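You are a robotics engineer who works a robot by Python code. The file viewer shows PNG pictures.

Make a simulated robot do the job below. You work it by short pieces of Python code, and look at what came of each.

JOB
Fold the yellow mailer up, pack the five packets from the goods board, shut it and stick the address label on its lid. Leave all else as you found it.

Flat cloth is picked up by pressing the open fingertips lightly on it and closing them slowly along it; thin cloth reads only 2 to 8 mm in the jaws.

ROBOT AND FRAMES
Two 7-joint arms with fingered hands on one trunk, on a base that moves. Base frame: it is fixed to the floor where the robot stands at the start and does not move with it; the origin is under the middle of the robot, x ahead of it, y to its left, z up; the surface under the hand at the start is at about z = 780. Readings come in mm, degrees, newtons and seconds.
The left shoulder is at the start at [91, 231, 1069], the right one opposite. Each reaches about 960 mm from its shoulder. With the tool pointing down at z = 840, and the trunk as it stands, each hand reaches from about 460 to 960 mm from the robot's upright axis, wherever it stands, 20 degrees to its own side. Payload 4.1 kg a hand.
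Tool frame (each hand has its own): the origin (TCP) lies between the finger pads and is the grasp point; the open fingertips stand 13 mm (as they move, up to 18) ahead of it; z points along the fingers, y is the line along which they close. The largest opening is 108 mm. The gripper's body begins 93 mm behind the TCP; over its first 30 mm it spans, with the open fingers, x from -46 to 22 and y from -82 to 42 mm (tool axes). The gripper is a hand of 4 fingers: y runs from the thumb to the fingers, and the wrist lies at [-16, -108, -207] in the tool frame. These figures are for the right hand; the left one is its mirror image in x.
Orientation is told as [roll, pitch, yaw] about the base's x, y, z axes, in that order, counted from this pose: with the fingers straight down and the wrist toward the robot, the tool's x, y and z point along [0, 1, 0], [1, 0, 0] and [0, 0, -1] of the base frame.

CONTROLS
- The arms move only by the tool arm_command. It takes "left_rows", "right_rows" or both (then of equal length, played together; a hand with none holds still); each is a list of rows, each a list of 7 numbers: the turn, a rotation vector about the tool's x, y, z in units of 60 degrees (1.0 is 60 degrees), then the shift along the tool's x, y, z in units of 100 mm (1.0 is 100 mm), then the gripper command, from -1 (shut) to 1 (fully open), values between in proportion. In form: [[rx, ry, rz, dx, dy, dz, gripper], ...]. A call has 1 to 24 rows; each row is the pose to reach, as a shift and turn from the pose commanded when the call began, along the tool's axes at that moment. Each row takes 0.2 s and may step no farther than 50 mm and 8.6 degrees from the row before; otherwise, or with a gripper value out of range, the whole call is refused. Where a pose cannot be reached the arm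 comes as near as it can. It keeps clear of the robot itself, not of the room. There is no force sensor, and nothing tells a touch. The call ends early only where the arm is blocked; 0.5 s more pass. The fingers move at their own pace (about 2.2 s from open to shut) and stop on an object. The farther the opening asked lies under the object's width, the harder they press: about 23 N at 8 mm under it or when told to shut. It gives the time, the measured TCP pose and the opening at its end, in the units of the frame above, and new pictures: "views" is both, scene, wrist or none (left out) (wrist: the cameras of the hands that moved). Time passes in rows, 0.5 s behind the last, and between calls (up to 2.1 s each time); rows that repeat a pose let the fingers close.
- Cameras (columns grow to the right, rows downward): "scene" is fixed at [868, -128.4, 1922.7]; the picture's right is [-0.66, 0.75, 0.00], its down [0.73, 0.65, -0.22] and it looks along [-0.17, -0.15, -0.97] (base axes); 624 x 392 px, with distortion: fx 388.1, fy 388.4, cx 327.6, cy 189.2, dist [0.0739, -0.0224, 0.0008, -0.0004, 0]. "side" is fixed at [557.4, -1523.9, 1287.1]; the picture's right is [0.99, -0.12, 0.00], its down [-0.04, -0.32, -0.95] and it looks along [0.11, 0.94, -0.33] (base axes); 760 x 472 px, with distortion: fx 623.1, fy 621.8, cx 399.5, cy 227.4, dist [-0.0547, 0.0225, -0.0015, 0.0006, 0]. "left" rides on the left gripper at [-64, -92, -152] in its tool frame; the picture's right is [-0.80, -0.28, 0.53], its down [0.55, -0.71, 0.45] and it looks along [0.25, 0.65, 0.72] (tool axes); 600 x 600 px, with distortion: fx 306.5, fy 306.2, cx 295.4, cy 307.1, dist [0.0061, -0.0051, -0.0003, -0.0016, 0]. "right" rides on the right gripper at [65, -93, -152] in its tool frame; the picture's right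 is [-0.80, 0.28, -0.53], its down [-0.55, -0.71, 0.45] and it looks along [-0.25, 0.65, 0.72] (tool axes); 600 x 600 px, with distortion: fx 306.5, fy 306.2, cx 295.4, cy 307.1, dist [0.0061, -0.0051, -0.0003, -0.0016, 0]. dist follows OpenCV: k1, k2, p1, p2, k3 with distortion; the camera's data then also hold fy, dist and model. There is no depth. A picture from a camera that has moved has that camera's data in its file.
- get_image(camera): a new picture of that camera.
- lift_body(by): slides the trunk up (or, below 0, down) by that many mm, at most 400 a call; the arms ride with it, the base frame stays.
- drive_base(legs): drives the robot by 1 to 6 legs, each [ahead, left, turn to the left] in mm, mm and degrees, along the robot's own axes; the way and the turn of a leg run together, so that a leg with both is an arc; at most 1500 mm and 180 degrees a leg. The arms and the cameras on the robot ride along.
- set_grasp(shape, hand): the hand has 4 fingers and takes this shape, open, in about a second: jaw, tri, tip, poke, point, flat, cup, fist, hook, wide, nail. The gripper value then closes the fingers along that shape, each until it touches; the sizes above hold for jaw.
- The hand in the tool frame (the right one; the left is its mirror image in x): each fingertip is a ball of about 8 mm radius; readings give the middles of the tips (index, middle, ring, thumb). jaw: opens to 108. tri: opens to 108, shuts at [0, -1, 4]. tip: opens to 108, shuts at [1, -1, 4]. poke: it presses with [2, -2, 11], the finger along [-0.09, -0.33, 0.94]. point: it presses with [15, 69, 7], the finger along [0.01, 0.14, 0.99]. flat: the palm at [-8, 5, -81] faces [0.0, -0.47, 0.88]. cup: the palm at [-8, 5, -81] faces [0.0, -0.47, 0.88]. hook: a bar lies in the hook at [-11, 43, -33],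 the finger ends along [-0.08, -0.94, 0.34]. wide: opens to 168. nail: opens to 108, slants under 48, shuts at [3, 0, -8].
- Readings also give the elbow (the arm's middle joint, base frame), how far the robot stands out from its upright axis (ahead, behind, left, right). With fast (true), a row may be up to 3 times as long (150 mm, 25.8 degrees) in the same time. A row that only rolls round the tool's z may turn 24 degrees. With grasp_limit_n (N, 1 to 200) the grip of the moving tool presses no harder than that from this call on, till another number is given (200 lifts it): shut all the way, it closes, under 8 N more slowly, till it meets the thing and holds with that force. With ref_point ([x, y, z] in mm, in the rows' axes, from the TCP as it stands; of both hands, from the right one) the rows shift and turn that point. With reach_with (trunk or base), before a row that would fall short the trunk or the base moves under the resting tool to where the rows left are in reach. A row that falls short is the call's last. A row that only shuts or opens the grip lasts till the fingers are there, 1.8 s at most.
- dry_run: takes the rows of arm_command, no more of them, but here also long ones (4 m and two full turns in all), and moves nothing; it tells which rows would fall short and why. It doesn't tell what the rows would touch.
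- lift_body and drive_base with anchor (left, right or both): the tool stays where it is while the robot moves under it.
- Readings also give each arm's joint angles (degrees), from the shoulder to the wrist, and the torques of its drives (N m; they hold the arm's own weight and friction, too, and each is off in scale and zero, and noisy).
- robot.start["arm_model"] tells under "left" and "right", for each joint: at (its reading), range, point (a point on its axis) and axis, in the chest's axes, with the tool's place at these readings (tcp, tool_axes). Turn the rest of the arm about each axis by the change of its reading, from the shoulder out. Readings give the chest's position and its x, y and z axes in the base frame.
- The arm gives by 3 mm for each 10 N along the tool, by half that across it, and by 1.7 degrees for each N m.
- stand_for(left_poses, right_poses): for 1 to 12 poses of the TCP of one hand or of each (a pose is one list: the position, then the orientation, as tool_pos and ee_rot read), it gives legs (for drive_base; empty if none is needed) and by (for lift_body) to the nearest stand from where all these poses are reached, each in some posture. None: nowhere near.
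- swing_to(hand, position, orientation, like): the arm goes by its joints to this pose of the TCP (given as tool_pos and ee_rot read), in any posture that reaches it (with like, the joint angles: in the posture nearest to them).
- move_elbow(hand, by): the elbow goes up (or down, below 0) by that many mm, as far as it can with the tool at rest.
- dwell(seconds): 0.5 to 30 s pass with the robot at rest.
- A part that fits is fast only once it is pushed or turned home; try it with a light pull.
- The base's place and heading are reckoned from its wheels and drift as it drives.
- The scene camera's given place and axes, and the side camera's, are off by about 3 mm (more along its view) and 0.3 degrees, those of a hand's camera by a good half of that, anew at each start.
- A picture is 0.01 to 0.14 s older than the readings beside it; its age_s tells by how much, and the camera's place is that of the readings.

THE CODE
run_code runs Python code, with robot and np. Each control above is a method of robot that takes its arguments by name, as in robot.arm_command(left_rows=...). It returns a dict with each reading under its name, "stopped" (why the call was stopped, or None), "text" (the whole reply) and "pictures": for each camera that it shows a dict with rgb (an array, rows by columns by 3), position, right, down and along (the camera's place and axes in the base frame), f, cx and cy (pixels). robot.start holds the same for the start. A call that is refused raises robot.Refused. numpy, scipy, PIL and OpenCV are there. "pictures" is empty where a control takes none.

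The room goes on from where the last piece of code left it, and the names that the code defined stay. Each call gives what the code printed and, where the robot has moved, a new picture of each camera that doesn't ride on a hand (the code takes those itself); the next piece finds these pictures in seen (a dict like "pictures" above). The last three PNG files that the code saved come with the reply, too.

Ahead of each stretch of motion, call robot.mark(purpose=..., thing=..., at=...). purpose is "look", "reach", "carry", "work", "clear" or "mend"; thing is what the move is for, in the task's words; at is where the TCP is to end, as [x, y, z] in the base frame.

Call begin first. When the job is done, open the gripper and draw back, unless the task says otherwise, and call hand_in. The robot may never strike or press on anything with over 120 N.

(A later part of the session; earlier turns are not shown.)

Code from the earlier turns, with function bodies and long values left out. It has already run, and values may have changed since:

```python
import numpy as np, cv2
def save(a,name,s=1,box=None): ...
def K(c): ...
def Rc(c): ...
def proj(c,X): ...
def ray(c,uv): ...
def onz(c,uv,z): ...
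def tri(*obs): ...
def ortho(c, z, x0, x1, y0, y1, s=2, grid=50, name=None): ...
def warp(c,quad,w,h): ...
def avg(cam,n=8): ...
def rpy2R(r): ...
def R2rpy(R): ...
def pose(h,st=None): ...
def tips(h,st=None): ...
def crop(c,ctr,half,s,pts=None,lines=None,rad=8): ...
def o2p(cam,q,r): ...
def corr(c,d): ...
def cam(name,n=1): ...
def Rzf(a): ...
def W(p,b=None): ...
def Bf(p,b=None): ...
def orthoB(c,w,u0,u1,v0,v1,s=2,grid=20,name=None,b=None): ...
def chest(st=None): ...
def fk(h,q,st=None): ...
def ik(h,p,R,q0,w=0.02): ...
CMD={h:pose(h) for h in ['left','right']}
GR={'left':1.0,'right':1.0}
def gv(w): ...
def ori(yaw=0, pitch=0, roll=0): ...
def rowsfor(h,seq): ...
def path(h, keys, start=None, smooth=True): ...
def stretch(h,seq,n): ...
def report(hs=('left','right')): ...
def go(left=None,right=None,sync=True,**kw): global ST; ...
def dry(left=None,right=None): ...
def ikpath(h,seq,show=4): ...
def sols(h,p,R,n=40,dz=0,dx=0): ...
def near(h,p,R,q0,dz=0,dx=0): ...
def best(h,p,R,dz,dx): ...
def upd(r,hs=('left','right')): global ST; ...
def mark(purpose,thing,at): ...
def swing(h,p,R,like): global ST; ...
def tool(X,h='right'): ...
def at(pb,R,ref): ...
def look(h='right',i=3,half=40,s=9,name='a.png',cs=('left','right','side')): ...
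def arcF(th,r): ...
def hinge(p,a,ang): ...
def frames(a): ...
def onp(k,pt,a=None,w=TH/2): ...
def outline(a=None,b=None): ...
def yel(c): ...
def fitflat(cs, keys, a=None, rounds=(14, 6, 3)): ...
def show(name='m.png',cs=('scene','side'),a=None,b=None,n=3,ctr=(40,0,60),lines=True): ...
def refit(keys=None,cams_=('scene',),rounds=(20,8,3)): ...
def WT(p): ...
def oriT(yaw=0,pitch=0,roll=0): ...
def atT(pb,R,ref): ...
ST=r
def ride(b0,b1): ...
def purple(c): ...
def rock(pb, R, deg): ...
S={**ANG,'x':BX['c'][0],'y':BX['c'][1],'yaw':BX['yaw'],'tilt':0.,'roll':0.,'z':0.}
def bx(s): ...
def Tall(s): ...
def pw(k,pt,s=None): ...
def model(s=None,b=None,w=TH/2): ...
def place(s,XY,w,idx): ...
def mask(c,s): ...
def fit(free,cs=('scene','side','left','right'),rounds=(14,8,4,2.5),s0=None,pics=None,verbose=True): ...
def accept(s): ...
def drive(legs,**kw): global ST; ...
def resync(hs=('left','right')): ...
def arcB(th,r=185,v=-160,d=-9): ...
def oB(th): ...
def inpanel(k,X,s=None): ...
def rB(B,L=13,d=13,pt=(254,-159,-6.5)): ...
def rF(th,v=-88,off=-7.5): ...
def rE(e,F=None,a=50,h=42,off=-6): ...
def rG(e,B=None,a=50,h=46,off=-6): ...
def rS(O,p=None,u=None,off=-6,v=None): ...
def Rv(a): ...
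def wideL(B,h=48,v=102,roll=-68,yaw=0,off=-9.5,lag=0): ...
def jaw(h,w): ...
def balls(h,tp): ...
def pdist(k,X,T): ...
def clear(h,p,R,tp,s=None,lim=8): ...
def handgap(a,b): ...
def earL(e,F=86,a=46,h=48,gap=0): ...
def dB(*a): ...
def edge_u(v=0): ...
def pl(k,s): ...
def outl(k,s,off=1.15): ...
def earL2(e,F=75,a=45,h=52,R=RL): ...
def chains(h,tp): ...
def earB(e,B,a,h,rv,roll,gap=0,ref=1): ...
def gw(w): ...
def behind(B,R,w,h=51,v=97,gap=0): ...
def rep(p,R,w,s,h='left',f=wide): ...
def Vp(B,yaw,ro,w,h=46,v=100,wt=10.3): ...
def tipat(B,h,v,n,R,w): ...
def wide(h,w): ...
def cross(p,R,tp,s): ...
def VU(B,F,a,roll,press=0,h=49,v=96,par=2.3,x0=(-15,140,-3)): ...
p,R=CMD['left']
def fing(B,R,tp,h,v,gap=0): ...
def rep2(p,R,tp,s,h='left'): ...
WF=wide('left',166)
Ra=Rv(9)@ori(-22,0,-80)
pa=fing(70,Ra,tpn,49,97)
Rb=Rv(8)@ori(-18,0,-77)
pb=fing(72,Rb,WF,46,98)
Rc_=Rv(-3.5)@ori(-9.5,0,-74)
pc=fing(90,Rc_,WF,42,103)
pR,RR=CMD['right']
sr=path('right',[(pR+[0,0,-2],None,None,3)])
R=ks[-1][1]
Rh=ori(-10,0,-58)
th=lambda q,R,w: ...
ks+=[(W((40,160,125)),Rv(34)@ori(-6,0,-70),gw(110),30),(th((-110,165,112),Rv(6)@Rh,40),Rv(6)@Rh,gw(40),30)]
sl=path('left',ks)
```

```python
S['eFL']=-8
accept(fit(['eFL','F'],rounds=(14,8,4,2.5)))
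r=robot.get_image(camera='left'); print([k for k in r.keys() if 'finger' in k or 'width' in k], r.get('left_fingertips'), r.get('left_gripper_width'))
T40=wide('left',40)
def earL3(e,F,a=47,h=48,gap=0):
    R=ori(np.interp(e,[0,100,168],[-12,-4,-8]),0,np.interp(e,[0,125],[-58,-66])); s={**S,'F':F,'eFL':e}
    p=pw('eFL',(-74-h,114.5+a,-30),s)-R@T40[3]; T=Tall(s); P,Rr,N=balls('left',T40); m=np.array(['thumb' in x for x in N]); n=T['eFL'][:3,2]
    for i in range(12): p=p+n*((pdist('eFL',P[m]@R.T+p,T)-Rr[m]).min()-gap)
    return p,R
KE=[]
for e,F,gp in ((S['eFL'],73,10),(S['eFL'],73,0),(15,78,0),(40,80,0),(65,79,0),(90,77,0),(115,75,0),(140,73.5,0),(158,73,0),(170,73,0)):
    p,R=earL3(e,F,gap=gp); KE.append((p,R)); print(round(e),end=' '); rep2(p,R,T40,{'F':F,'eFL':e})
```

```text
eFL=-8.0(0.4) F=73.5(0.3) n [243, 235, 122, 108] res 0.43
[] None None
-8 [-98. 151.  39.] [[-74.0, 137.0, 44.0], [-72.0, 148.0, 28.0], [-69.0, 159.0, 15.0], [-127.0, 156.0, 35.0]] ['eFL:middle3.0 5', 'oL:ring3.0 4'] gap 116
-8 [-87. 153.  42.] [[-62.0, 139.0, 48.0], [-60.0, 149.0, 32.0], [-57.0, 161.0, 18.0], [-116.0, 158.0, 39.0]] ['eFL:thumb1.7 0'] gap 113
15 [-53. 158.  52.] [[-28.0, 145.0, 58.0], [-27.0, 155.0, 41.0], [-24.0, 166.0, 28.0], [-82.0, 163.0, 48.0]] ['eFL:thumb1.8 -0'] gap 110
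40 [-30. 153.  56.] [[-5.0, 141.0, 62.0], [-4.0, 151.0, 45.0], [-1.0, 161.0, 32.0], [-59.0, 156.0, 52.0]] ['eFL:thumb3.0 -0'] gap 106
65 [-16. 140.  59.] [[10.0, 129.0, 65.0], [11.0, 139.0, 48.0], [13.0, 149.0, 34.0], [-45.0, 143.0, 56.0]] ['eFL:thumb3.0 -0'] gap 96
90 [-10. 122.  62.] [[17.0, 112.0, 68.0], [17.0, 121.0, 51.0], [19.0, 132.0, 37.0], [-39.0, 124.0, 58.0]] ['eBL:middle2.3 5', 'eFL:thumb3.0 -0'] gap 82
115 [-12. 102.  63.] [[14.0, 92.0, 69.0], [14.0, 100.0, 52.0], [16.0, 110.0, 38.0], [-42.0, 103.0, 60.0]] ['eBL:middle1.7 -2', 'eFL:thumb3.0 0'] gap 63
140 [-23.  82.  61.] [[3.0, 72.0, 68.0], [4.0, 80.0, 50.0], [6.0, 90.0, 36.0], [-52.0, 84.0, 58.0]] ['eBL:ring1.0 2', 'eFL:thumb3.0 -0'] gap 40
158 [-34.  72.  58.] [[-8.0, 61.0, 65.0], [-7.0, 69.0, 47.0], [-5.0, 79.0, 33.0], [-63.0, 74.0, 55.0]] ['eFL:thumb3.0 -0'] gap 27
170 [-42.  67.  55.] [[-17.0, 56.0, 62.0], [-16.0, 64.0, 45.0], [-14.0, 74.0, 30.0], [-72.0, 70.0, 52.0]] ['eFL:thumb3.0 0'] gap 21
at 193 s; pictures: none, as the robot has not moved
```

```python
KE=[earL3(e,F,gap=gp,h=h) for e,F,gp,h in ((-8,73,12,58),(-8,73,0,57),(15,78,0,53),(40,80,0,50),(65,79,0,48),(90,77,0,48),(115,75,0,48),(140,73.5,0,48),(158,73,0,48),(170,73,0,48))]
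ks=[(KE[0][0]+dB(-3,3,42),KE[0][1],None,25),(*KE[0],None,22)]+[(p,R,None,16) for p,R in KE[1:]]+[(*KE[-1],None,16,1.5)]
ks+=[(*KE[7],None,24),(*KE[6],None,24),(KE[5][0]+dB(0,8,0),KE[5][1],None,24),(KE[5][0]+dB(6,36,6),KE[5][1],gw(50),24)]
Re=Rv(52)@ori(-7,0,-77); pe=fing(39,Re,WF,52,101,gap=2)
ks+=[(W((30,160,100)),Rv(26)@ori(-6,0,-72),gw(115),22),(pe+dB(-4,42,8),Re,1,20)]
sl=path('left',ks)
for a in sl[-13:]: rep2(a[0],a[1],wide('left',84*(a[2]+1)),{'B':40,'eFL':85})
mark('mend','yellow mailer: fold the front-left ear in again',KE[-1][0])
go(left=sl)
S.update(eFL=85)
accept(fit(['x','y','yaw','F','B','L','oR','dR','dL'],rounds=(20,14,8,4,2.5)))
print(Bf(tips('right')).round(1),Bf(tips('left')).round(1),ST['left_fingertips'])
show(cs=('scene','side','left','right'),ctr=(20,0,40))
```

```text
[-42.  67.  55.] [[-17.0, 56.0, 62.0], [-16.0, 64.0, 45.0], [-14.0, 74.0, 30.0], [-72.0, 70.0, 52.0]] ['F:thumb3.0 8', 'eFL:thumb1.0 -11'] gap 21
[-26.  79.  60.] [[-0.0, 69.0, 67.0], [0.0, 77.0, 49.0], [2.0, 87.0, 35.0], [-56.0, 82.0, 57.0]] ['eBL:ring1.0 5', 'eFL:thumb1.3 -11'] gap 36
[-14.  99.  63.] [[13.0, 89.0, 69.0], [13.0, 98.0, 52.0], [15.0, 108.0, 37.0], [-43.0, 101.0, 59.0]] ['eBL:middle1.7 -1', 'eFL:thumb1.8 -7'] gap 60
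[-10. 123.  62.] [[16.0, 113.0, 69.0], [16.0, 122.0, 52.0], [18.0, 132.0, 37.0], [-40.0, 124.0, 59.0]] ['eBL:middle2.3 6', 'eFL:thumb3.0 -4'] gap 82
[ -6. 146.  65.] [[23.0, 136.0, 72.0], [23.0, 145.0, 55.0], [25.0, 155.0, 40.0], [-38.0, 148.0, 61.0]] [] gap 107
[  0. 158.  72.] [[35.0, 148.0, 76.0], [35.0, 157.0, 59.0], [36.0, 166.0, 45.0], [-38.0, 161.0, 69.0]] [] gap 123
[  9. 159.  80.] [[52.0, 148.0, 79.0], [49.0, 156.0, 62.0], [49.0, 165.0, 47.0], [-38.0, 163.0, 82.0]] [] gap 130
[ 18. 159.  88.] [[69.0, 148.0, 80.0], [65.0, 155.0, 63.0], [61.0, 164.0, 48.0], [-36.0, 165.0, 97.0]] [] gap 134
[ 26. 160.  96.] [[85.0, 147.0, 80.0], [78.0, 153.0, 62.0], [73.0, 163.0, 47.0], [-32.0, 167.0, 114.0]] [] gap 138
[ 36. 156. 101.] [[99.0, 147.0, 75.0], [91.0, 153.0, 58.0], [83.0, 161.0, 44.0], [-26.0, 167.0, 129.0]] [] gap 141
[ 46. 149. 104.] [[112.0, 144.0, 66.0], [101.0, 149.0, 51.0], [92.0, 156.0, 38.0], [-16.0, 164.0, 143.0]] [] gap 142
[ 57. 142. 106.] [[123.0, 141.0, 55.0], [111.0, 146.0, 42.0], [100.0, 152.0, 30.0], [-5.0, 163.0, 158.0]] [] gap 146
[ 67. 135. 108.] [[133.0, 139.0, 44.0], [118.0, 143.0, 33.0], [107.0, 149.0, 22.0], [8.0, 164.0, 173.0]] [] gap 156
left box [ 67.  136.8 107.1] err [ 0.1  2.2 -1. ] rot err [-0.1 -0.1 -0.1] w 117.1 q [29.0, 48.7, -32.0, 105.6, 89.5, -48.2, 96.5]
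right box [-63.9 -16.   21.1] err [1.7 0.7 9.1] rot err [ 0.7 -1.7  0. ] w 88.7 q [38.1, 34.1, -57.8, 122.3, 29.9, -82.6, 45.0]
x=463.2(0.1) y=-18.8(0.2) yaw=9.3(0.0) F=76.6(0.3) B=25.5(0.4) L=0.6(0.5) oR=12.2(0.1) dR=-1.3(0.5) dL=2.6(0.6) n [223, 239, 102, 141] res 0.45
[[ -20.    13.9   11.4]
 [ -12.8   -2.1   11.8]
 [  -4.8  -18.2   15.5]
 [-110.9  -42.3   23.6]] [[110.8 125.2  62.9]
 [ 98.5 128.9  51. ]
 [ 85.8 136.4  38.9]
 [ 21.2 146.8 152.5]] [[-8.6, 63.3, 2.8], [8.9, 64.6, 2.8], [27.6, 65.3, -0.7], [7.7, -64.2, 0.5]]
at 200 s; pictures: scene, side, m.png
```

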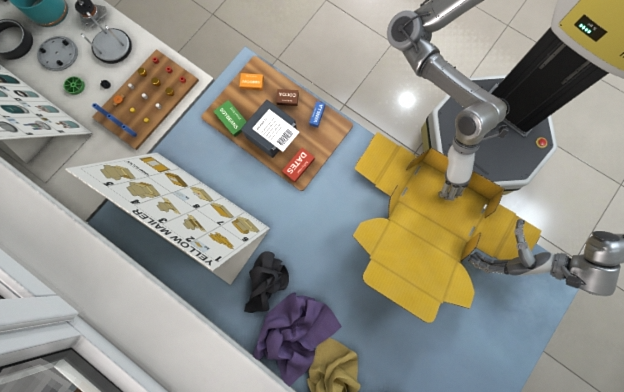

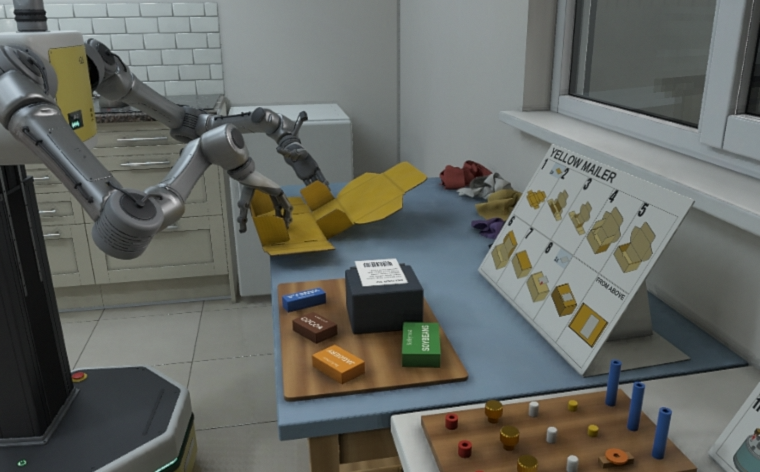

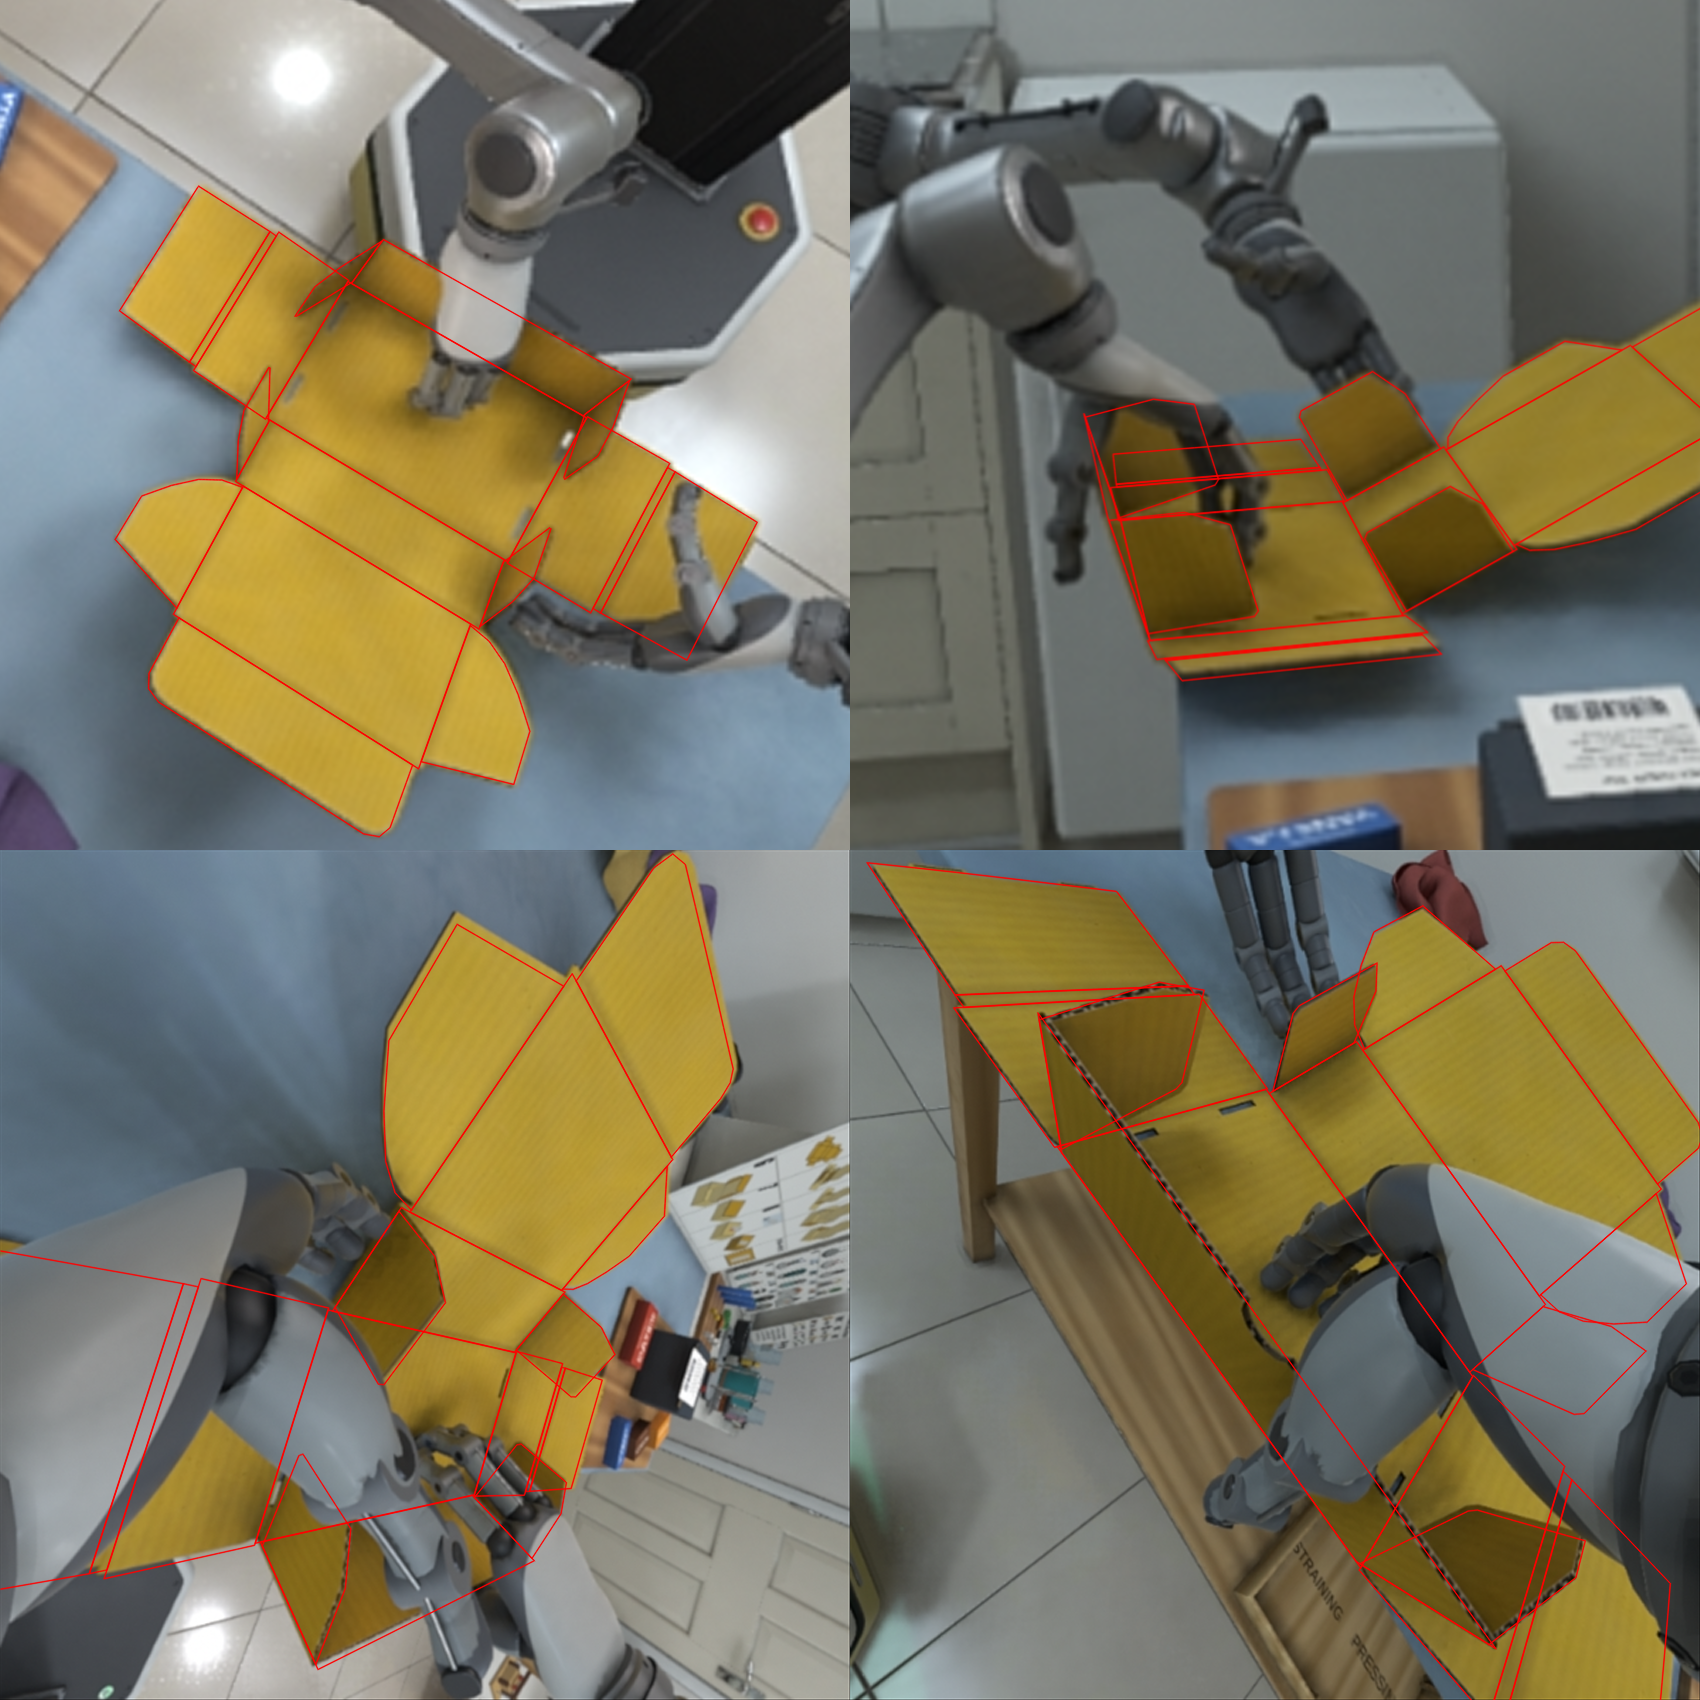

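```python
upd(robot.dwell(seconds=0.5),()); report(); print(ST['left_fingertips'],Bf(tips('left')).round(1))
accept(fit(['x','y','yaw','F','B','L','oR','dR','dL'],rounds=(8,4,2.5)))
B0=S['B']
for rv,yw,ro,h,v in ((66,-7,-77,62,104),(66,-12,-75,62,104),(72,-12,-75,60,104),(60,-12,-75,66,104)):
    R=Rv(rv)@ori(yw,0,ro); p=fing(B0,R,WF,h,v,gap=1.5); print(rv,yw,ro,h); rep2(p,R,WF,{})
```

```text
left box [ 66.7 137.3 107.4] err [ 0.5  1.9 -0.7] rot err [-0.2 -0.2 -0.1] w 167.2 q [29.1, 48.7, -32.0, 105.6, 89.4, -48.2, 96.5]
right box [-64.1 -15.2  21.5] err [1.8 1.  9.5] rot err [ 0.8 -1.7  0. ] w 89.0 q [38.2, 34.1, -57.8, 122.4, 30.0, -82.6, 44.9]
[[-8.1, 91.3, -19.2], [9.9, 91.5, -18.8], [27.4, 91.7, -23.2], [10.2, -89.9, -15.7]] [[133.5 142.8  42. ]
 [120.1 146.3  30.6]
 [108.2 154.4  19.7]
 [  7.9 165.9 171.9]]
x=463.3(0.1) y=-18.2(0.2) yaw=9.3(0.0) F=76.4(0.3) B=25.1(0.4) L=1.2(0.6) oR=12.0(0.1) dR=-1.3(0.5) dL=2.7(0.6) n [228, 240, 128, 138] res 0.47
66 -7 -77 62
[103.  96. 103.] [[152.0, 100.0, 25.0], [135.0, 104.0, 18.0], [121.0, 110.0, 10.0], [62.0, 125.0, 180.0]] ['B:middle3.0 1', 'L:index3.0 2', 'eBL:middle2.3 3', 'dL:index1.2 -7', 'table:ring3.0 2'] gap 148
66 -12 -75 62
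[103. 103. 103.] [[152.0, 99.0, 25.0], [135.0, 104.0, 18.0], [122.0, 111.0, 9.0], [63.0, 140.0, 178.0]] ['B:middle3.0 1', 'L:index3.0 2', 'eBL:middle2.5 4', 'dL:index1.0 -6', 'table:ring3.0 1'] gap 149
72 -12 -75 60
[110. 103. 105.] [[151.0, 99.0, 23.0], [133.0, 104.0, 17.0], [119.0, 111.0, 10.0], [79.0, 140.0, 183.0]] ['B:middle3.0 2', 'L:index3.0 4', 'eBL:ring2.8 4', 'dL:index0.8 -5', 'table:ring2.0 2'] gap 147
60 -12 -75 66
[ 97. 103. 101.] [[155.0, 99.0, 29.0], [138.0, 104.0, 20.0], [126.0, 111.0, 10.0], [51.0, 140.0, 171.0]] ['B:middle3.0 2', 'L:index3.0 0', 'eBL:middle2.5 3', 'dL:index1.0 -9', 'table:ring3.0 2'] gap 152
at 201 s; pictures: scene, side
```

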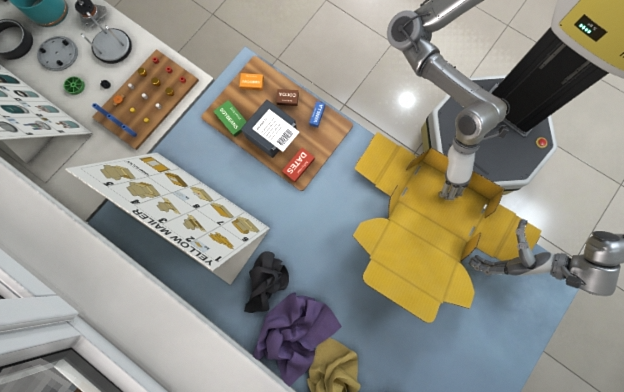

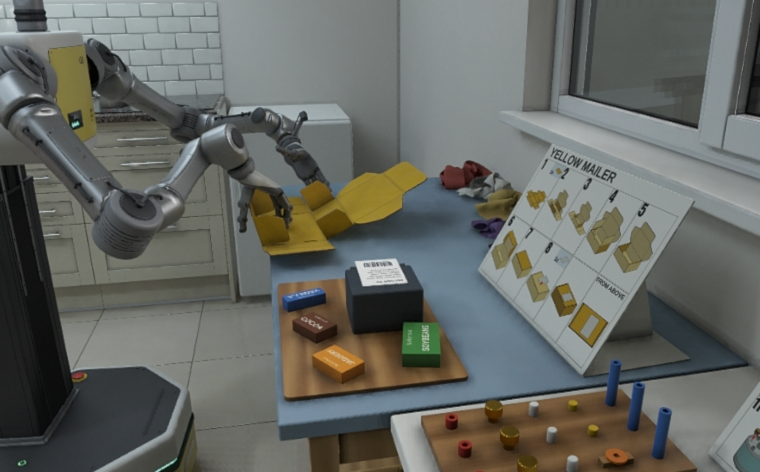

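```python
WF=np.array([[-8.4,91,-19],[10.1,90.7,-18.6],[27.3,91.2,-22.5],[10.1,-89.7,-16]])
def mind(k,p,R,tp,s):
    P,Rr,N=balls('left',tp); X=P@R.T+p
    return (X[:,2]-Rr-781).min() if k=='table' else (pdist(k,X,Tall({**S,**s}))-Rr).min()
res=[]
for rv in (60,66,72,78):
  for yw in (-6,-14):
    for ro in (-70,-78,-86):
      for h in (52,56,60):
        R=Rv(rv)@ori(yw,0,ro); p=fing(B0,R,WF,h,109,gap=1.2); res.append((min(mind('dL',p,R,WF,{})+1,mind('table',p,R,WF,{})),rv,yw,ro,h,mind('dL',p,R,WF,{}),mind('table',p,R,WF,{}),Bf(p+R@WF[1])[1]))
res.sort(reverse=True); print(np.array(res[:8]).round(1))
```

```text
[[  2.2  78.   -6.  -86.   60.    4.8   2.2 109. ]
 [  2.1  72.   -6.  -86.   60.    2.7   2.1 109. ]
 [  1.6  78.  -14.  -78.   60.    2.8   1.6 109. ]
 [  1.5  72.  -14.  -78.   60.    1.4   1.5 109. ]
 [  1.4  66.   -6.  -86.   60.    0.9   1.4 109. ]
 [  1.   78.   -6.  -78.   56.    1.5   1.  109. ]
 [  0.9  72.   -6.  -78.   56.    0.6   0.9 109. ]
 [  0.6  78.  -14.  -86.   60.    7.8   0.6 109. ]]
at 201 s; pictures: none, as the robot has not moved
```

```python
Re=Rv(72)@ori(-7,0,-84); pe=fing(B0,Re,WF,60,108,gap=1.2)
ks=[(pe+dB(-4,30,6),Re,1,18),(pe+dB(0,16,0.5),Re,1,12),(pe,Re,1,10)]; Bs=[B0]*3
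for B,rv,yw,ro,h,v in ((36,59,-8,-81,52,104),(50,42,-10,-78,47,102),(65,25,-13,-76,44,101),(78,9,-13,-75,42,101),(90,-4,-10.5,-74,40,102)):
    R=Rv(rv)@ori(yw,0,ro); ks.append((fing(B,R,WF,h,v),R,1,14 if B<80 else 11)); Bs.append(B)
for k,B in zip(ks,Bs): rep2(k[0],k[1],WF,{'B':B})
sl=path('left',ks)
for a in sl[-8:]: print(Bf(a[0]+a[1]@WF[3]).round(0),[x for x in clear('left',a[0],a[1],WF,{},20) if 'thumb' in x])
mark('work','yellow mailer: raise the back wall',sl[-1][0])
go(left=sl)
S.update(B=88,oR=6)
accept(fit(['x','y','yaw','F','B','L','oR','dR','dL'],rounds=(20,14,8,4,2.5)))
print(Bf(tips('right')).round(1),Bf(tips('left')).round(1),ST['left_fingertips'],ST['left_joint torques'])
print(clear('left',*pose('left'),ST['left_fingertips'],lim=15))
show(cs=('scene','side','left','right'),ctr=(20,0,40))
```

```text
[108. 130. 113.] [[147.0, 136.0, 28.0], [129.0, 138.0, 22.0], [114.0, 144.0, 16.0], [73.0, 157.0, 193.0]] ['dL:index3.0 6'] gap 163
[112. 116. 107.] [[151.0, 122.0, 23.0], [133.0, 124.0, 17.0], [118.0, 130.0, 11.0], [77.0, 143.0, 187.0]] ['B:middle3.0 6', 'eBL:middle3.0 6', 'dL:index3.0 6', 'table:ring3.0 3'] gap 157
[112. 100. 107.] [[151.0, 106.0, 22.0], [133.0, 108.0, 16.0], [118.0, 114.0, 10.0], [77.0, 127.0, 187.0]] ['B:ring3.0 1', 'L:index3.0 4', 'eBL:ring2.8 2', 'dL:index1.3 1', 'table:ring3.0 2'] gap 147
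[ 80.  97. 107.] [[137.0, 101.0, 34.0], [121.0, 104.0, 24.0], [108.0, 110.0, 15.0], [29.0, 127.0, 177.0]] ['B:ring2.8 -0', 'L:index2.7 4', 'eBL:ring2.7 1', 'dL:index1.5 2', 'table:ring3.0 7'] gap 134
[46. 98. 98.] [[123.0, 99.0, 45.0], [111.0, 102.0, 31.0], [102.0, 109.0, 18.0], [-21.0, 131.0, 150.0]] ['B:middle3.0 0', 'L:index2.3 5', 'eBL:index1.8 1', 'dL:index1.5 4'] gap 111
[ 19. 101.  81.] [[109.0, 97.0, 54.0], [101.0, 101.0, 37.0], [97.0, 109.0, 22.0], [-59.0, 139.0, 111.0]] ['B:index3.0 -0', 'L:index2.2 7', 'eBL:index1.8 1', 'dL:index1.3 5'] gap 112
[  2. 101.  59.] [[96.0, 97.0, 58.0], [93.0, 101.0, 40.0], [93.0, 109.0, 24.0], [-81.0, 139.0, 67.0]] ['B:index1.8 0', 'eBL:index1.8 1', 'dL:index1.3 6'] gap 117
[-7. 98. 39.] [[84.0, 97.0, 59.0], [86.0, 102.0, 41.0], [89.0, 110.0, 26.0], [-91.0, 132.0, 28.0]] ['B:index1.8 0', 'eBL:index1.8 1'] gap 109
[-19. 131. 152.] []
[-35. 134. 137.] []
[-50. 137. 121.] []
[-63. 139. 103.] []
[-73. 139.  84.] ['eFL:thumb3.0 14']
[-82. 139.  64.] ['F:thumb3.0 17', 'eFL:thumb3.0 14']
[-87. 136.  46.] ['F:thumb3.0 13', 'eFL:thumb3.0 12']
[-91. 132.  28.] ['F:thumb2.8 12', 'eFL:thumb2.7 11']
left box [ -6.7 101.2  37.7] err [ 0.4  3.  -1.5] rot err [ 0.4 -0.5 -0.2] w 167.3 q [11.6, 40.2, -37.1, 112.6, 61.4, -16.2, 53.1]
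right box [-65.  -15.9  20.7] err [1.  1.  8.7] rot err [ 0.8 -1.7  0. ] w 88.9 q [38.1, 34.1, -57.8, 122.3, 30.0, -82.5, 44.9]
x=462.7(0.2) y=-17.6(0.3) yaw=9.4(0.1) F=77.8(0.2) B=89.4(0.4) L=0.9(0.6) oR=2.8(0.1) dR=-1.1(0.5) dL=0.6(0.6) n [178, 252, 120, 48] res 0.44
[[ -20.4   12.9   11. ]
 [ -12.7   -4.5   10.4]
 [  -5.3  -19.2   15.2]
 [-111.4  -43.2   23.1]] [[ 86.9  99.2  58.9]
 [ 87.8 103.9  40.8]
 [ 90.9 112.9  25.4]
 [-90.3 135.   25.7]] [[-8.8, 92.9, -19.5], [9.9, 91.5, -18.8], [27.4, 91.7, -23.2], [10.2, -89.9, -15.7]] [10.89, 5.49, 3.62, 6.11, -0.18, -0.06, -0.73]
['F:thumb2.8 15', 'B:index1.8 2', 'L:index2.2 12', 'eBL:index1.8 3', 'eFL:thumb2.8 14', 'dL:index1.3 9', 'sL:palm0.5 15', 'iL:palm1.0 14']
at 205 s; pictures: scene, side, m.png
```

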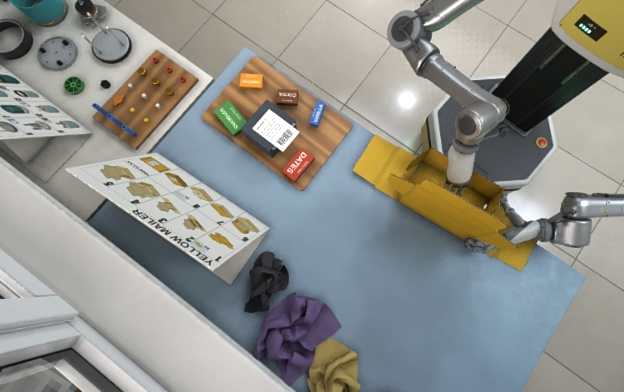

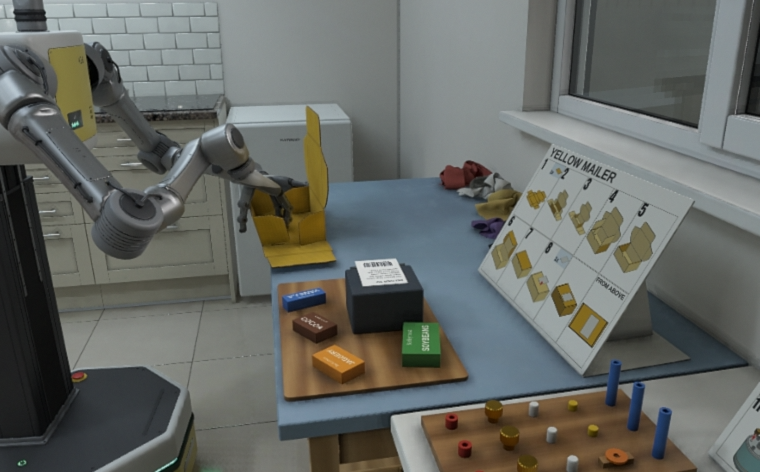

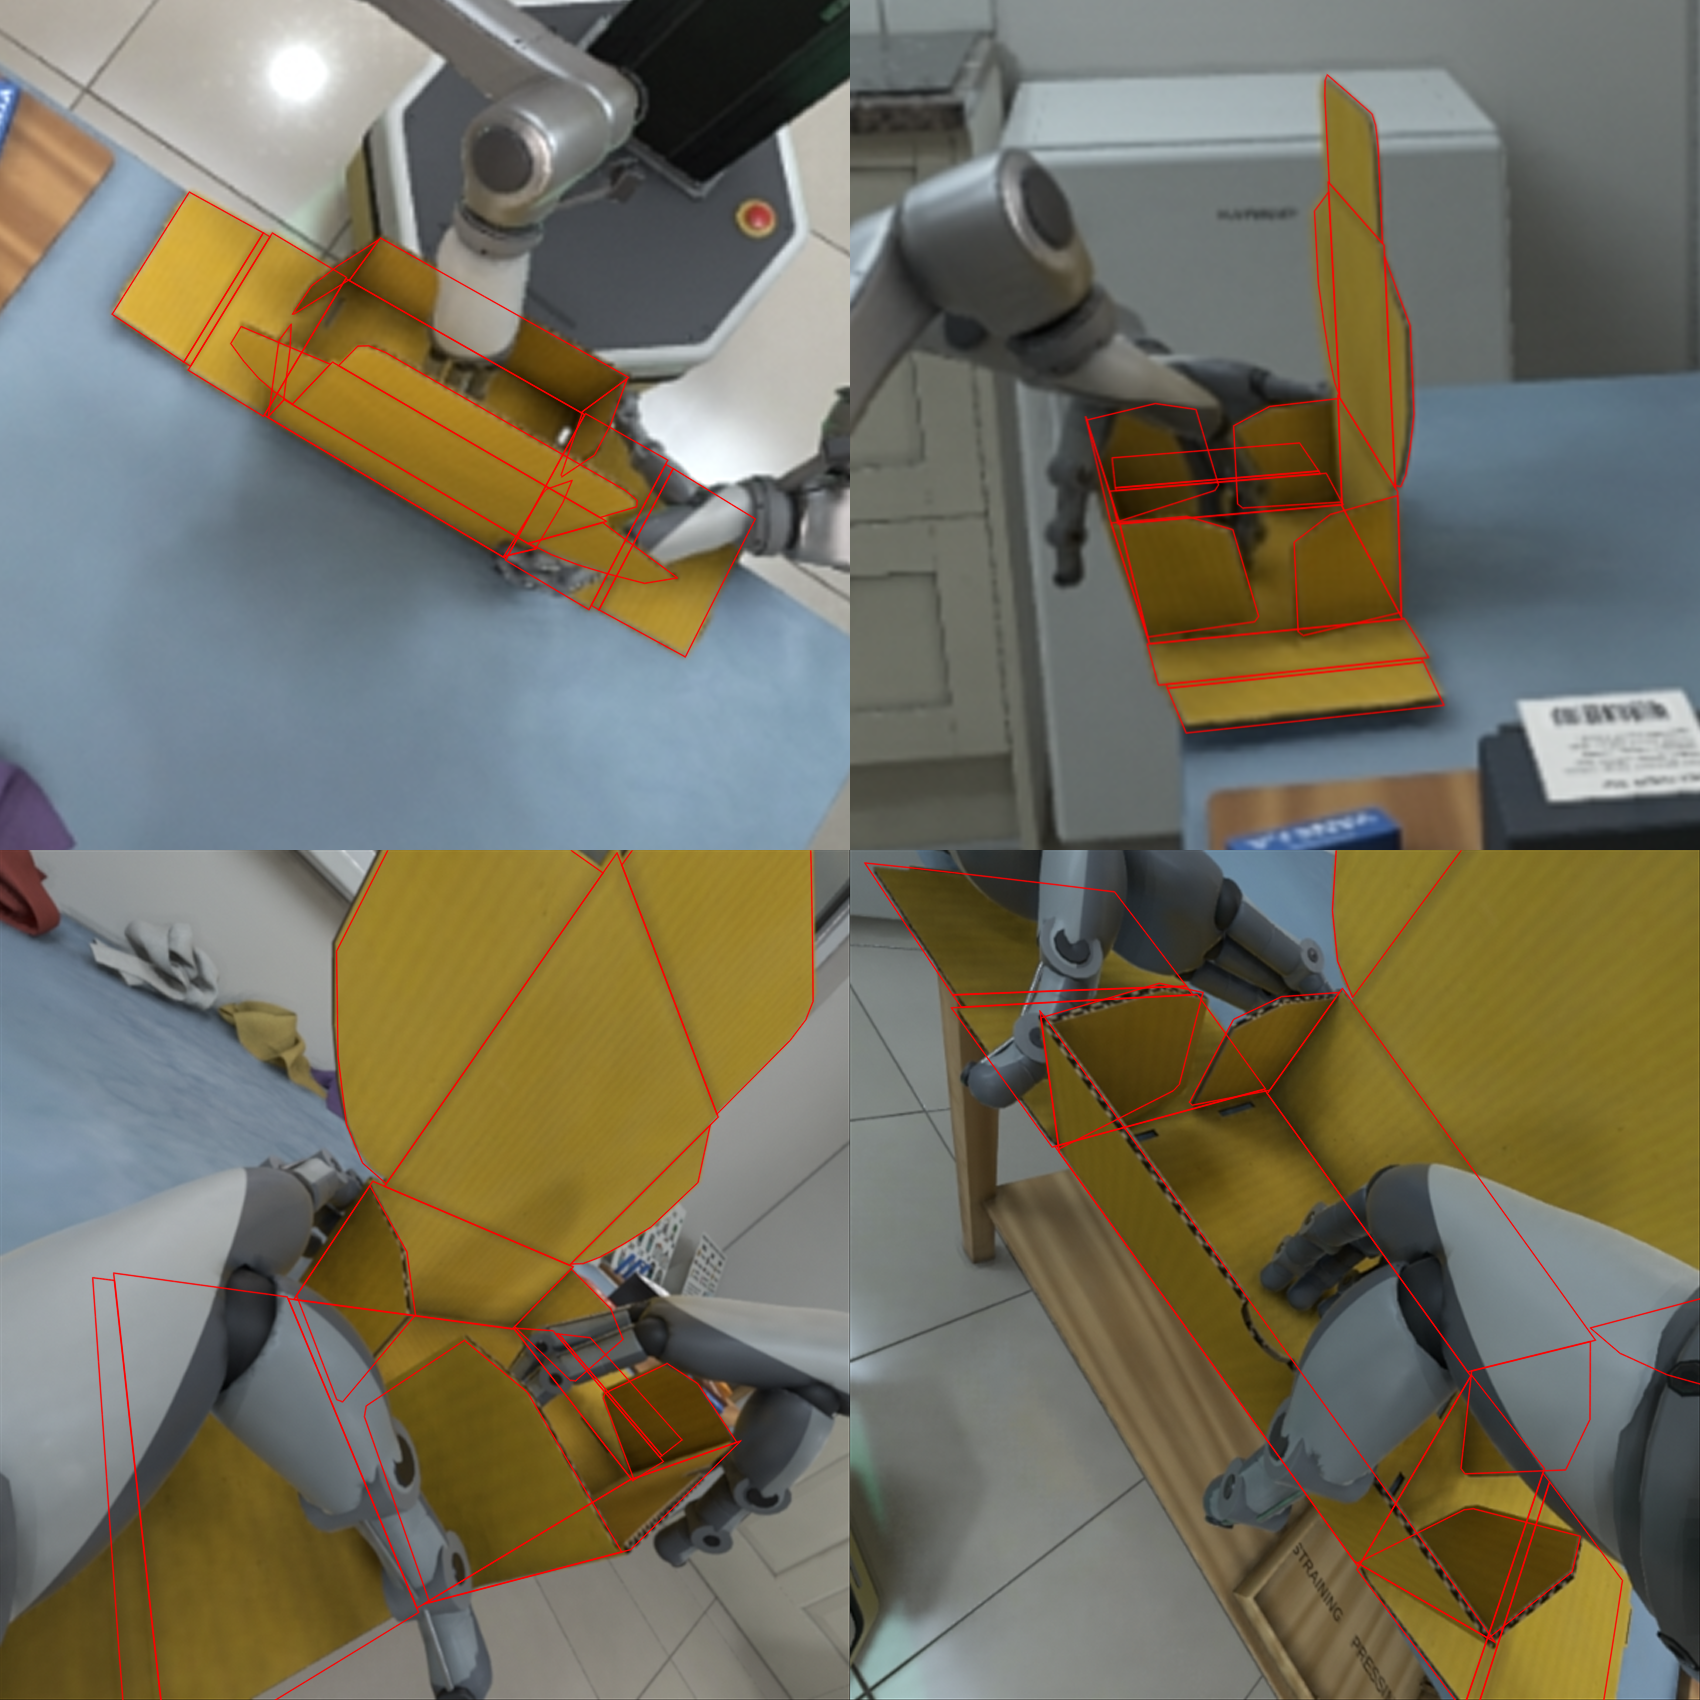

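```python
p,R=CMD['left']; off=pose('left')[0]-p; tpn=np.array(ST['left_fingertips'])
piv=W((80,110,45))-off
def about(p,R,piv,M): return piv+M@(p-piv),M@R
p1,R1=about(p,R,piv,Rv(1.6)@Rzf(6.6)); p1=p1+dB(-1.5,0,0)
rep2(p1+off,R1,tpn,{})
sl=path('left',[(p1,R1,1,3)])
sl+=[(p1,R1,gw(w)) for w in (160,152,144,136,134,134,134)]
mark('work','yellow mailer: grip both long walls upright',p1)
go(left=sl,grasp_limit_n=12)
S.update(F=88,B=90,oR=1)
accept(fit(['x','y','yaw','F','B','L','oR','dR','dL'],rounds=(20,14,8,4,2.5)))
print(Bf(tips('right')).round(1),Bf(tips('left')).round(1),ST['left_fingertips'],ST['left_joint torques'])
print(clear('left',*pose('left'),ST['left_fingertips'],lim=10))
show(cs=('scene','side','left','right'),ctr=(20,0,40))
```

```text
[-6. 91. 40.] [[87.0, 100.0, 58.0], [87.0, 105.0, 40.0], [88.0, 114.0, 24.0], [-94.0, 115.0, 31.0]] ['F:thumb2.3 -2', 'B:index1.8 1', 'eBL:index1.8 2', 'eFL:thumb2.3 -3'] gap 107
left box [-5.4 91.  40.9] err [ 1.1  3.3 -0.7] rot err [-0.1 -0.7 -0.5] w 167.3 q [5.5, 29.6, -29.7, 114.2, 46.1, -24.2, 60.3]
right box [-64.7 -16.4  20.6] err [0.9 1.  8.6] rot err [ 0.7 -1.7 -0.1] w 88.7 q [38.2, 34.1, -57.8, 122.3, 30.0, -82.6, 44.9]
x=462.5(0.2) y=-18.1(0.2) yaw=9.5(0.0) F=80.0(0.3) B=90.0(0.4) L=0.9(0.6) oR=1.6(0.2) dR=-1.0(0.5) dL=0.5(0.6) n [180, 282, 99, 51] res 0.44
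[[ -20.1   13.3   10.8]
 [ -12.5   -4.1   10.3]
 [  -5.1  -18.8   15. ]
 [-111.3  -42.4   23.1]] [[ 85.8 100.3  60. ]
 [ 86.3 105.4  41.4]
 [ 84.8 109.9  23.8]
 [-93.2 115.6  31.2]] [[-9.2, 90.6, -19.5], [10.0, 89.7, -19.1], [28.0, 86.9, -18.3], [9.6, -90.3, -14.8]] [11.55, 0.68, 0.83, 8.95, 0.2, 0.36, -0.64]
['F:thumb2.3 -2', 'B:index1.8 1', 'eBL:index1.8 1', 'eFL:thumb2.3 -2', 'dL:index1.3 8']
at 208 s; pictures: scene, side, m.png
```

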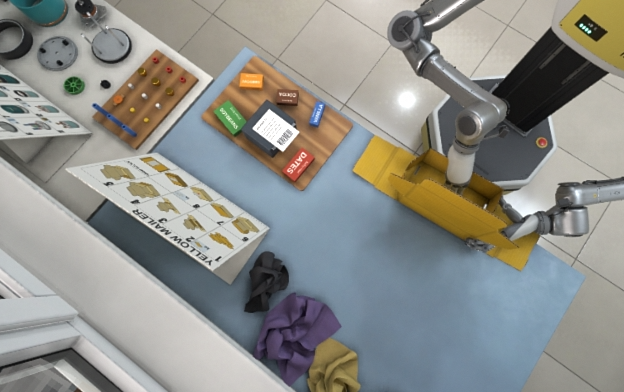

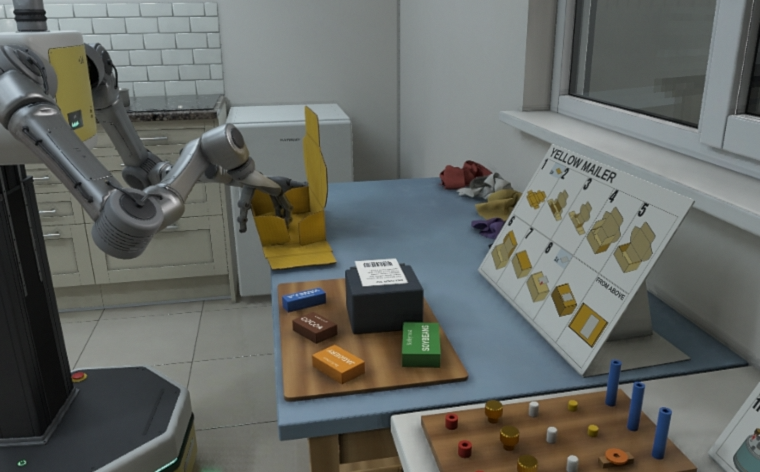

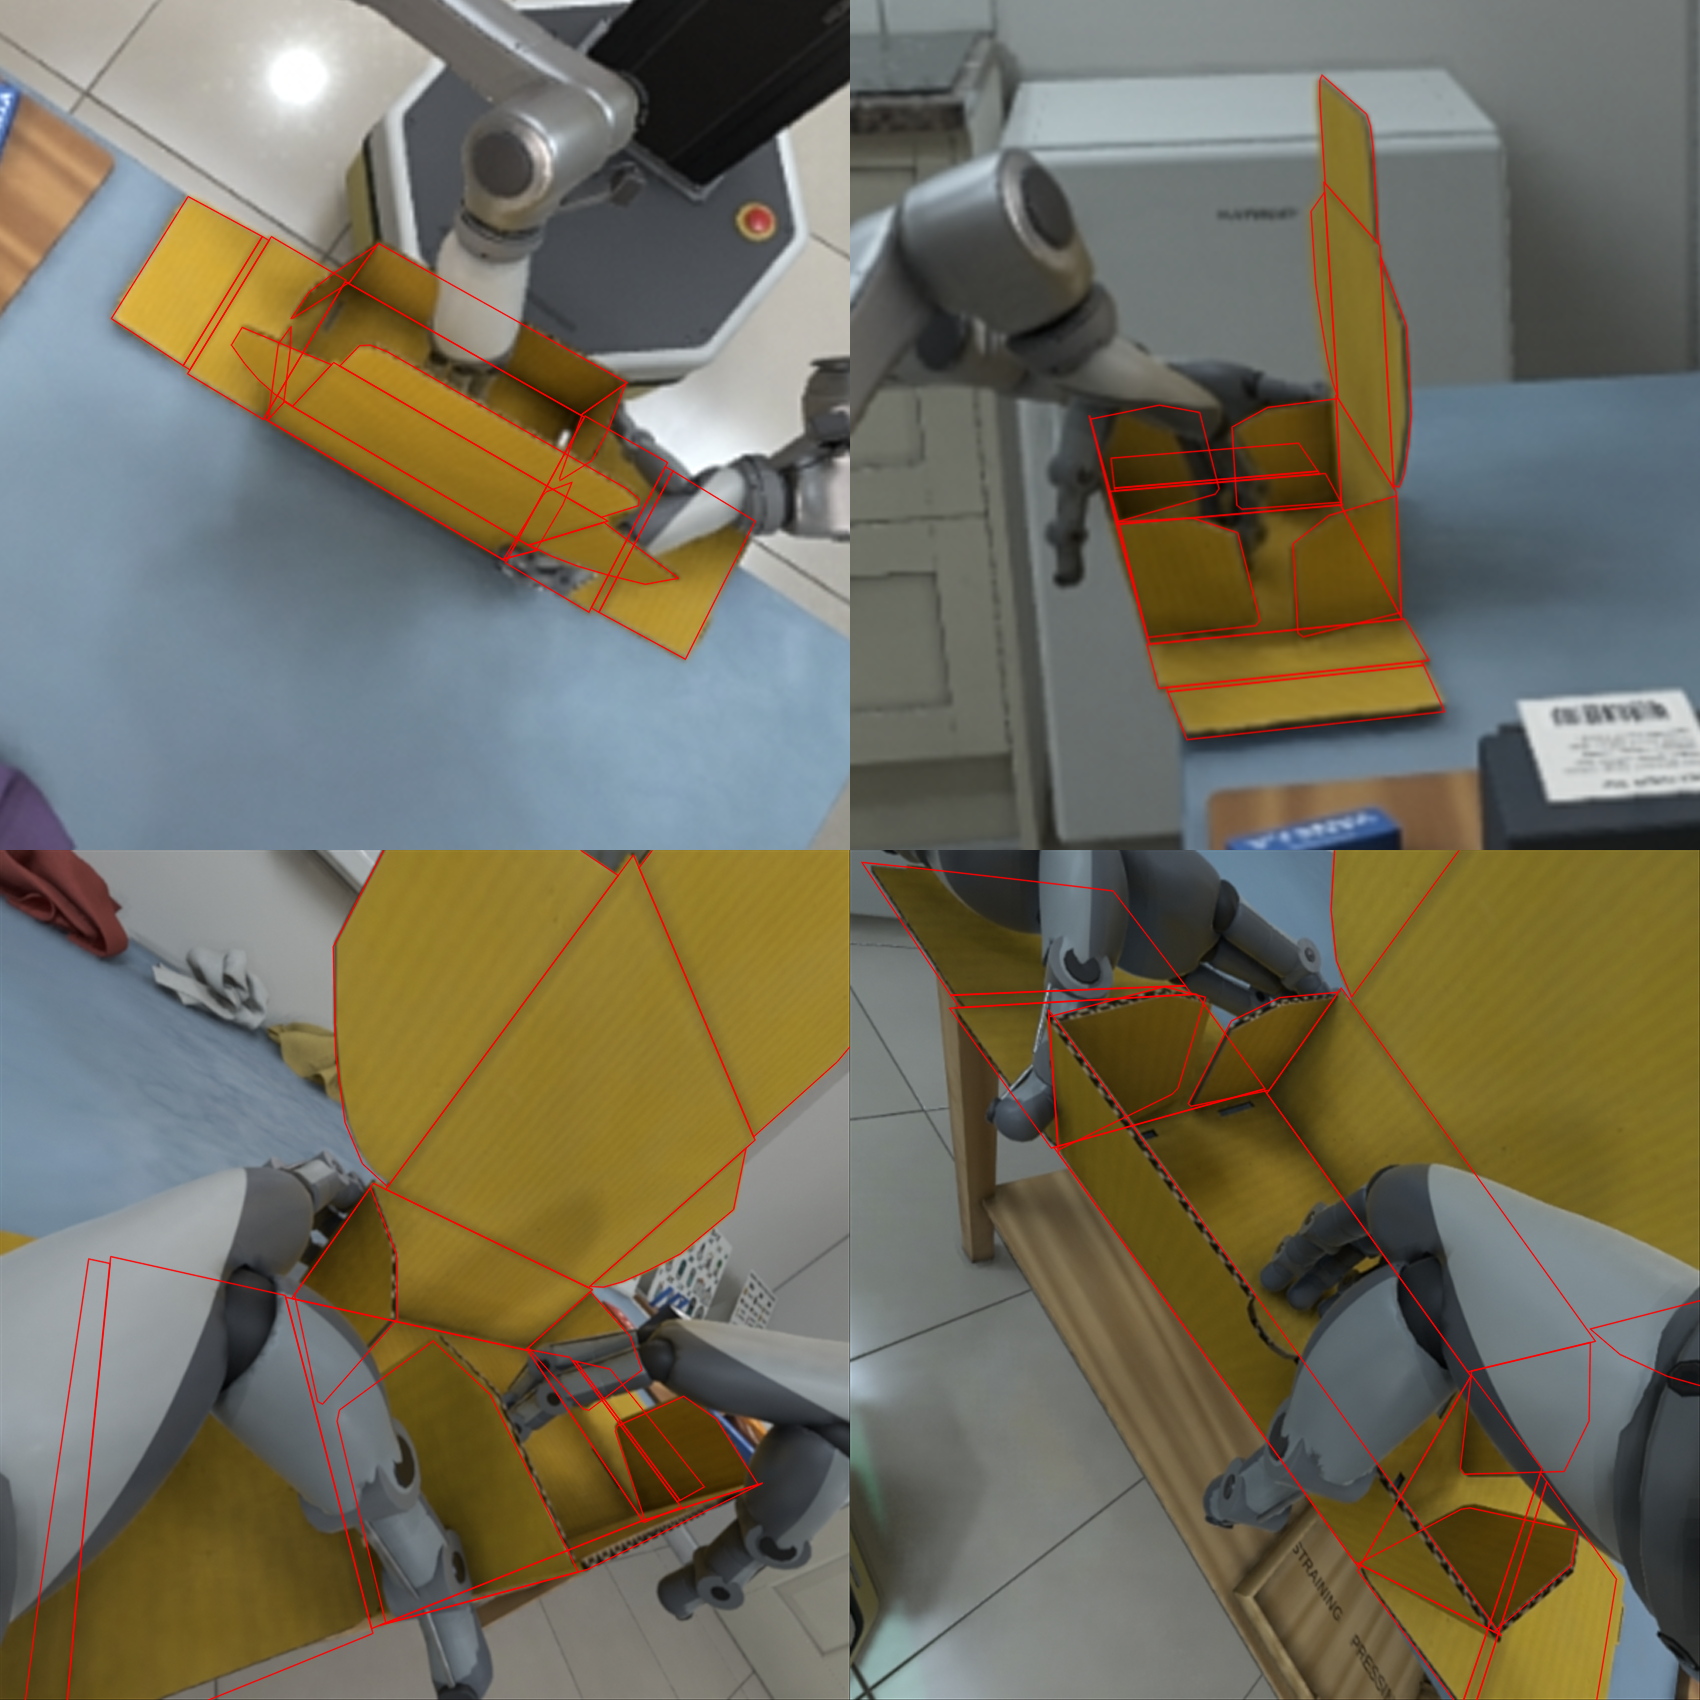

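```python
go(left=[(p1,R1,gw(w)) for w in (128,122,120,120,120,120)],grasp_limit_n=25)
accept(fit(['x','y','yaw','F','B','L','oR','dR','dL'],rounds=(14,8,4,2.5)))
print(Bf(tips('right')).round(1),Bf(tips('left')).round(1),ST['left_fingertips'],ST['left_joint torques'])
print(clear('left',*pose('left'),ST['left_fingertips'],lim=10)); print(ST['text'])
show(cs=('left','right'),ctr=(20,0,40))
```

```text
left box [-4.9 91.8 41.1] err [ 1.1  3.6 -0.5] rot err [-0.1 -0.7 -0.4] w 163.5 q [5.4, 29.5, -29.6, 114.3, 46.0, -24.2, 60.4]
right box [-64.2 -16.1  20.6] err [1.  0.8 8.6] rot err [ 0.7 -1.7 -0.1] w 88.7 q [38.1, 34.1, -57.8, 122.3, 30.0, -82.6, 45.0]
x=462.6(0.2) y=-17.9(0.2) yaw=9.4(0.1) F=81.3(0.3) B=90.5(0.4) L=1.0(0.6) oR=-0.1(0.1) dR=-1.0(0.5) dL=0.8(0.6) n [180, 287, 98, 38] res 0.41
[[ -20.2   12.9   10.8]
 [ -12.5   -4.5   10.3]
 [  -5.1  -19.2   15. ]
 [-111.2  -43.    23.1]] [[ 84.8  99.2  59.1]
 [ 84.  102.8  41.2]
 [ 84.5 109.   22.8]
 [-92.4 115.9  30.7]] [[-8.6, 90.0, -17.7], [9.4, 88.0, -16.0], [28.8, 87.0, -16.8], [10.5, -89.2, -15.1]] [11.26, 1.69, -0.73, 8.87, 0.35, 0.35, -0.64]
['F:thumb2.3 -1', 'B:index1.8 1', 'eBL:index1.8 1', 'eFL:thumb2.3 -2', 'dL:index1.3 8']
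time: 209.2
left_tool_pos: [442.5, 71.6, 822.1]
left_ee_rot: [-73.5, -3.0, 5.0]
left_gripper_width: 163.5
left_shape: wide
left_fingertips: [[-8.6, 90.0, -17.7], [9.4, 88.0, -16.0], [28.8, 87.0, -16.8], [10.5, -89.2, -15.1]]
left_joint angles: [5.4, 29.5, -29.6, 114.3, 46.0, -24.2, 60.4]
left_joint torques: [11.26, 1.69, -0.73, 8.87, 0.35, 0.35, -0.64]
left_elbow: [7.4, 416.1, 836.5]
right_tool_pos: [401.8, -44.6, 801.6]
right_ee_rot: [-0.4, 6.2, 33.4]
right_gripper_width: 88.7
right_shape: jaw
right_fingertips: [[8.8, 53.0, 4.0], [-10.2, 53.0, 4.7], [-26.7, 53.3, 0.0], [-5.3, -53.6, 3.3]]
right_joint angles: [38.1, 34.1, -57.8, 122.3, 30.0, -82.6, 45.0]
right_joint torques: [10.41, 4.85, 2.88, 1.13, 0.98, -0.47, -0.05]
right_elbow: [197.7, -400.7, 934.5]
left joints allow a turn about the tool's z of: [360.0, -130.0]
trunk travel left (down, up): [-681.0, 259.0]
robot x, y, heading: [-131.6, 3.2, -0.4]
stands out: [673.0, 289.0, 494.0, 477.0]
chest position: [-128.4, 1.1, 1174.6]
chest axes: [[1.0, -0.0036, -0.0015], [0.0036, 1.0, -0.001], [0.0015, 0.001, 1.0]]
at 209 s; pictures: scene, side, m.png
```

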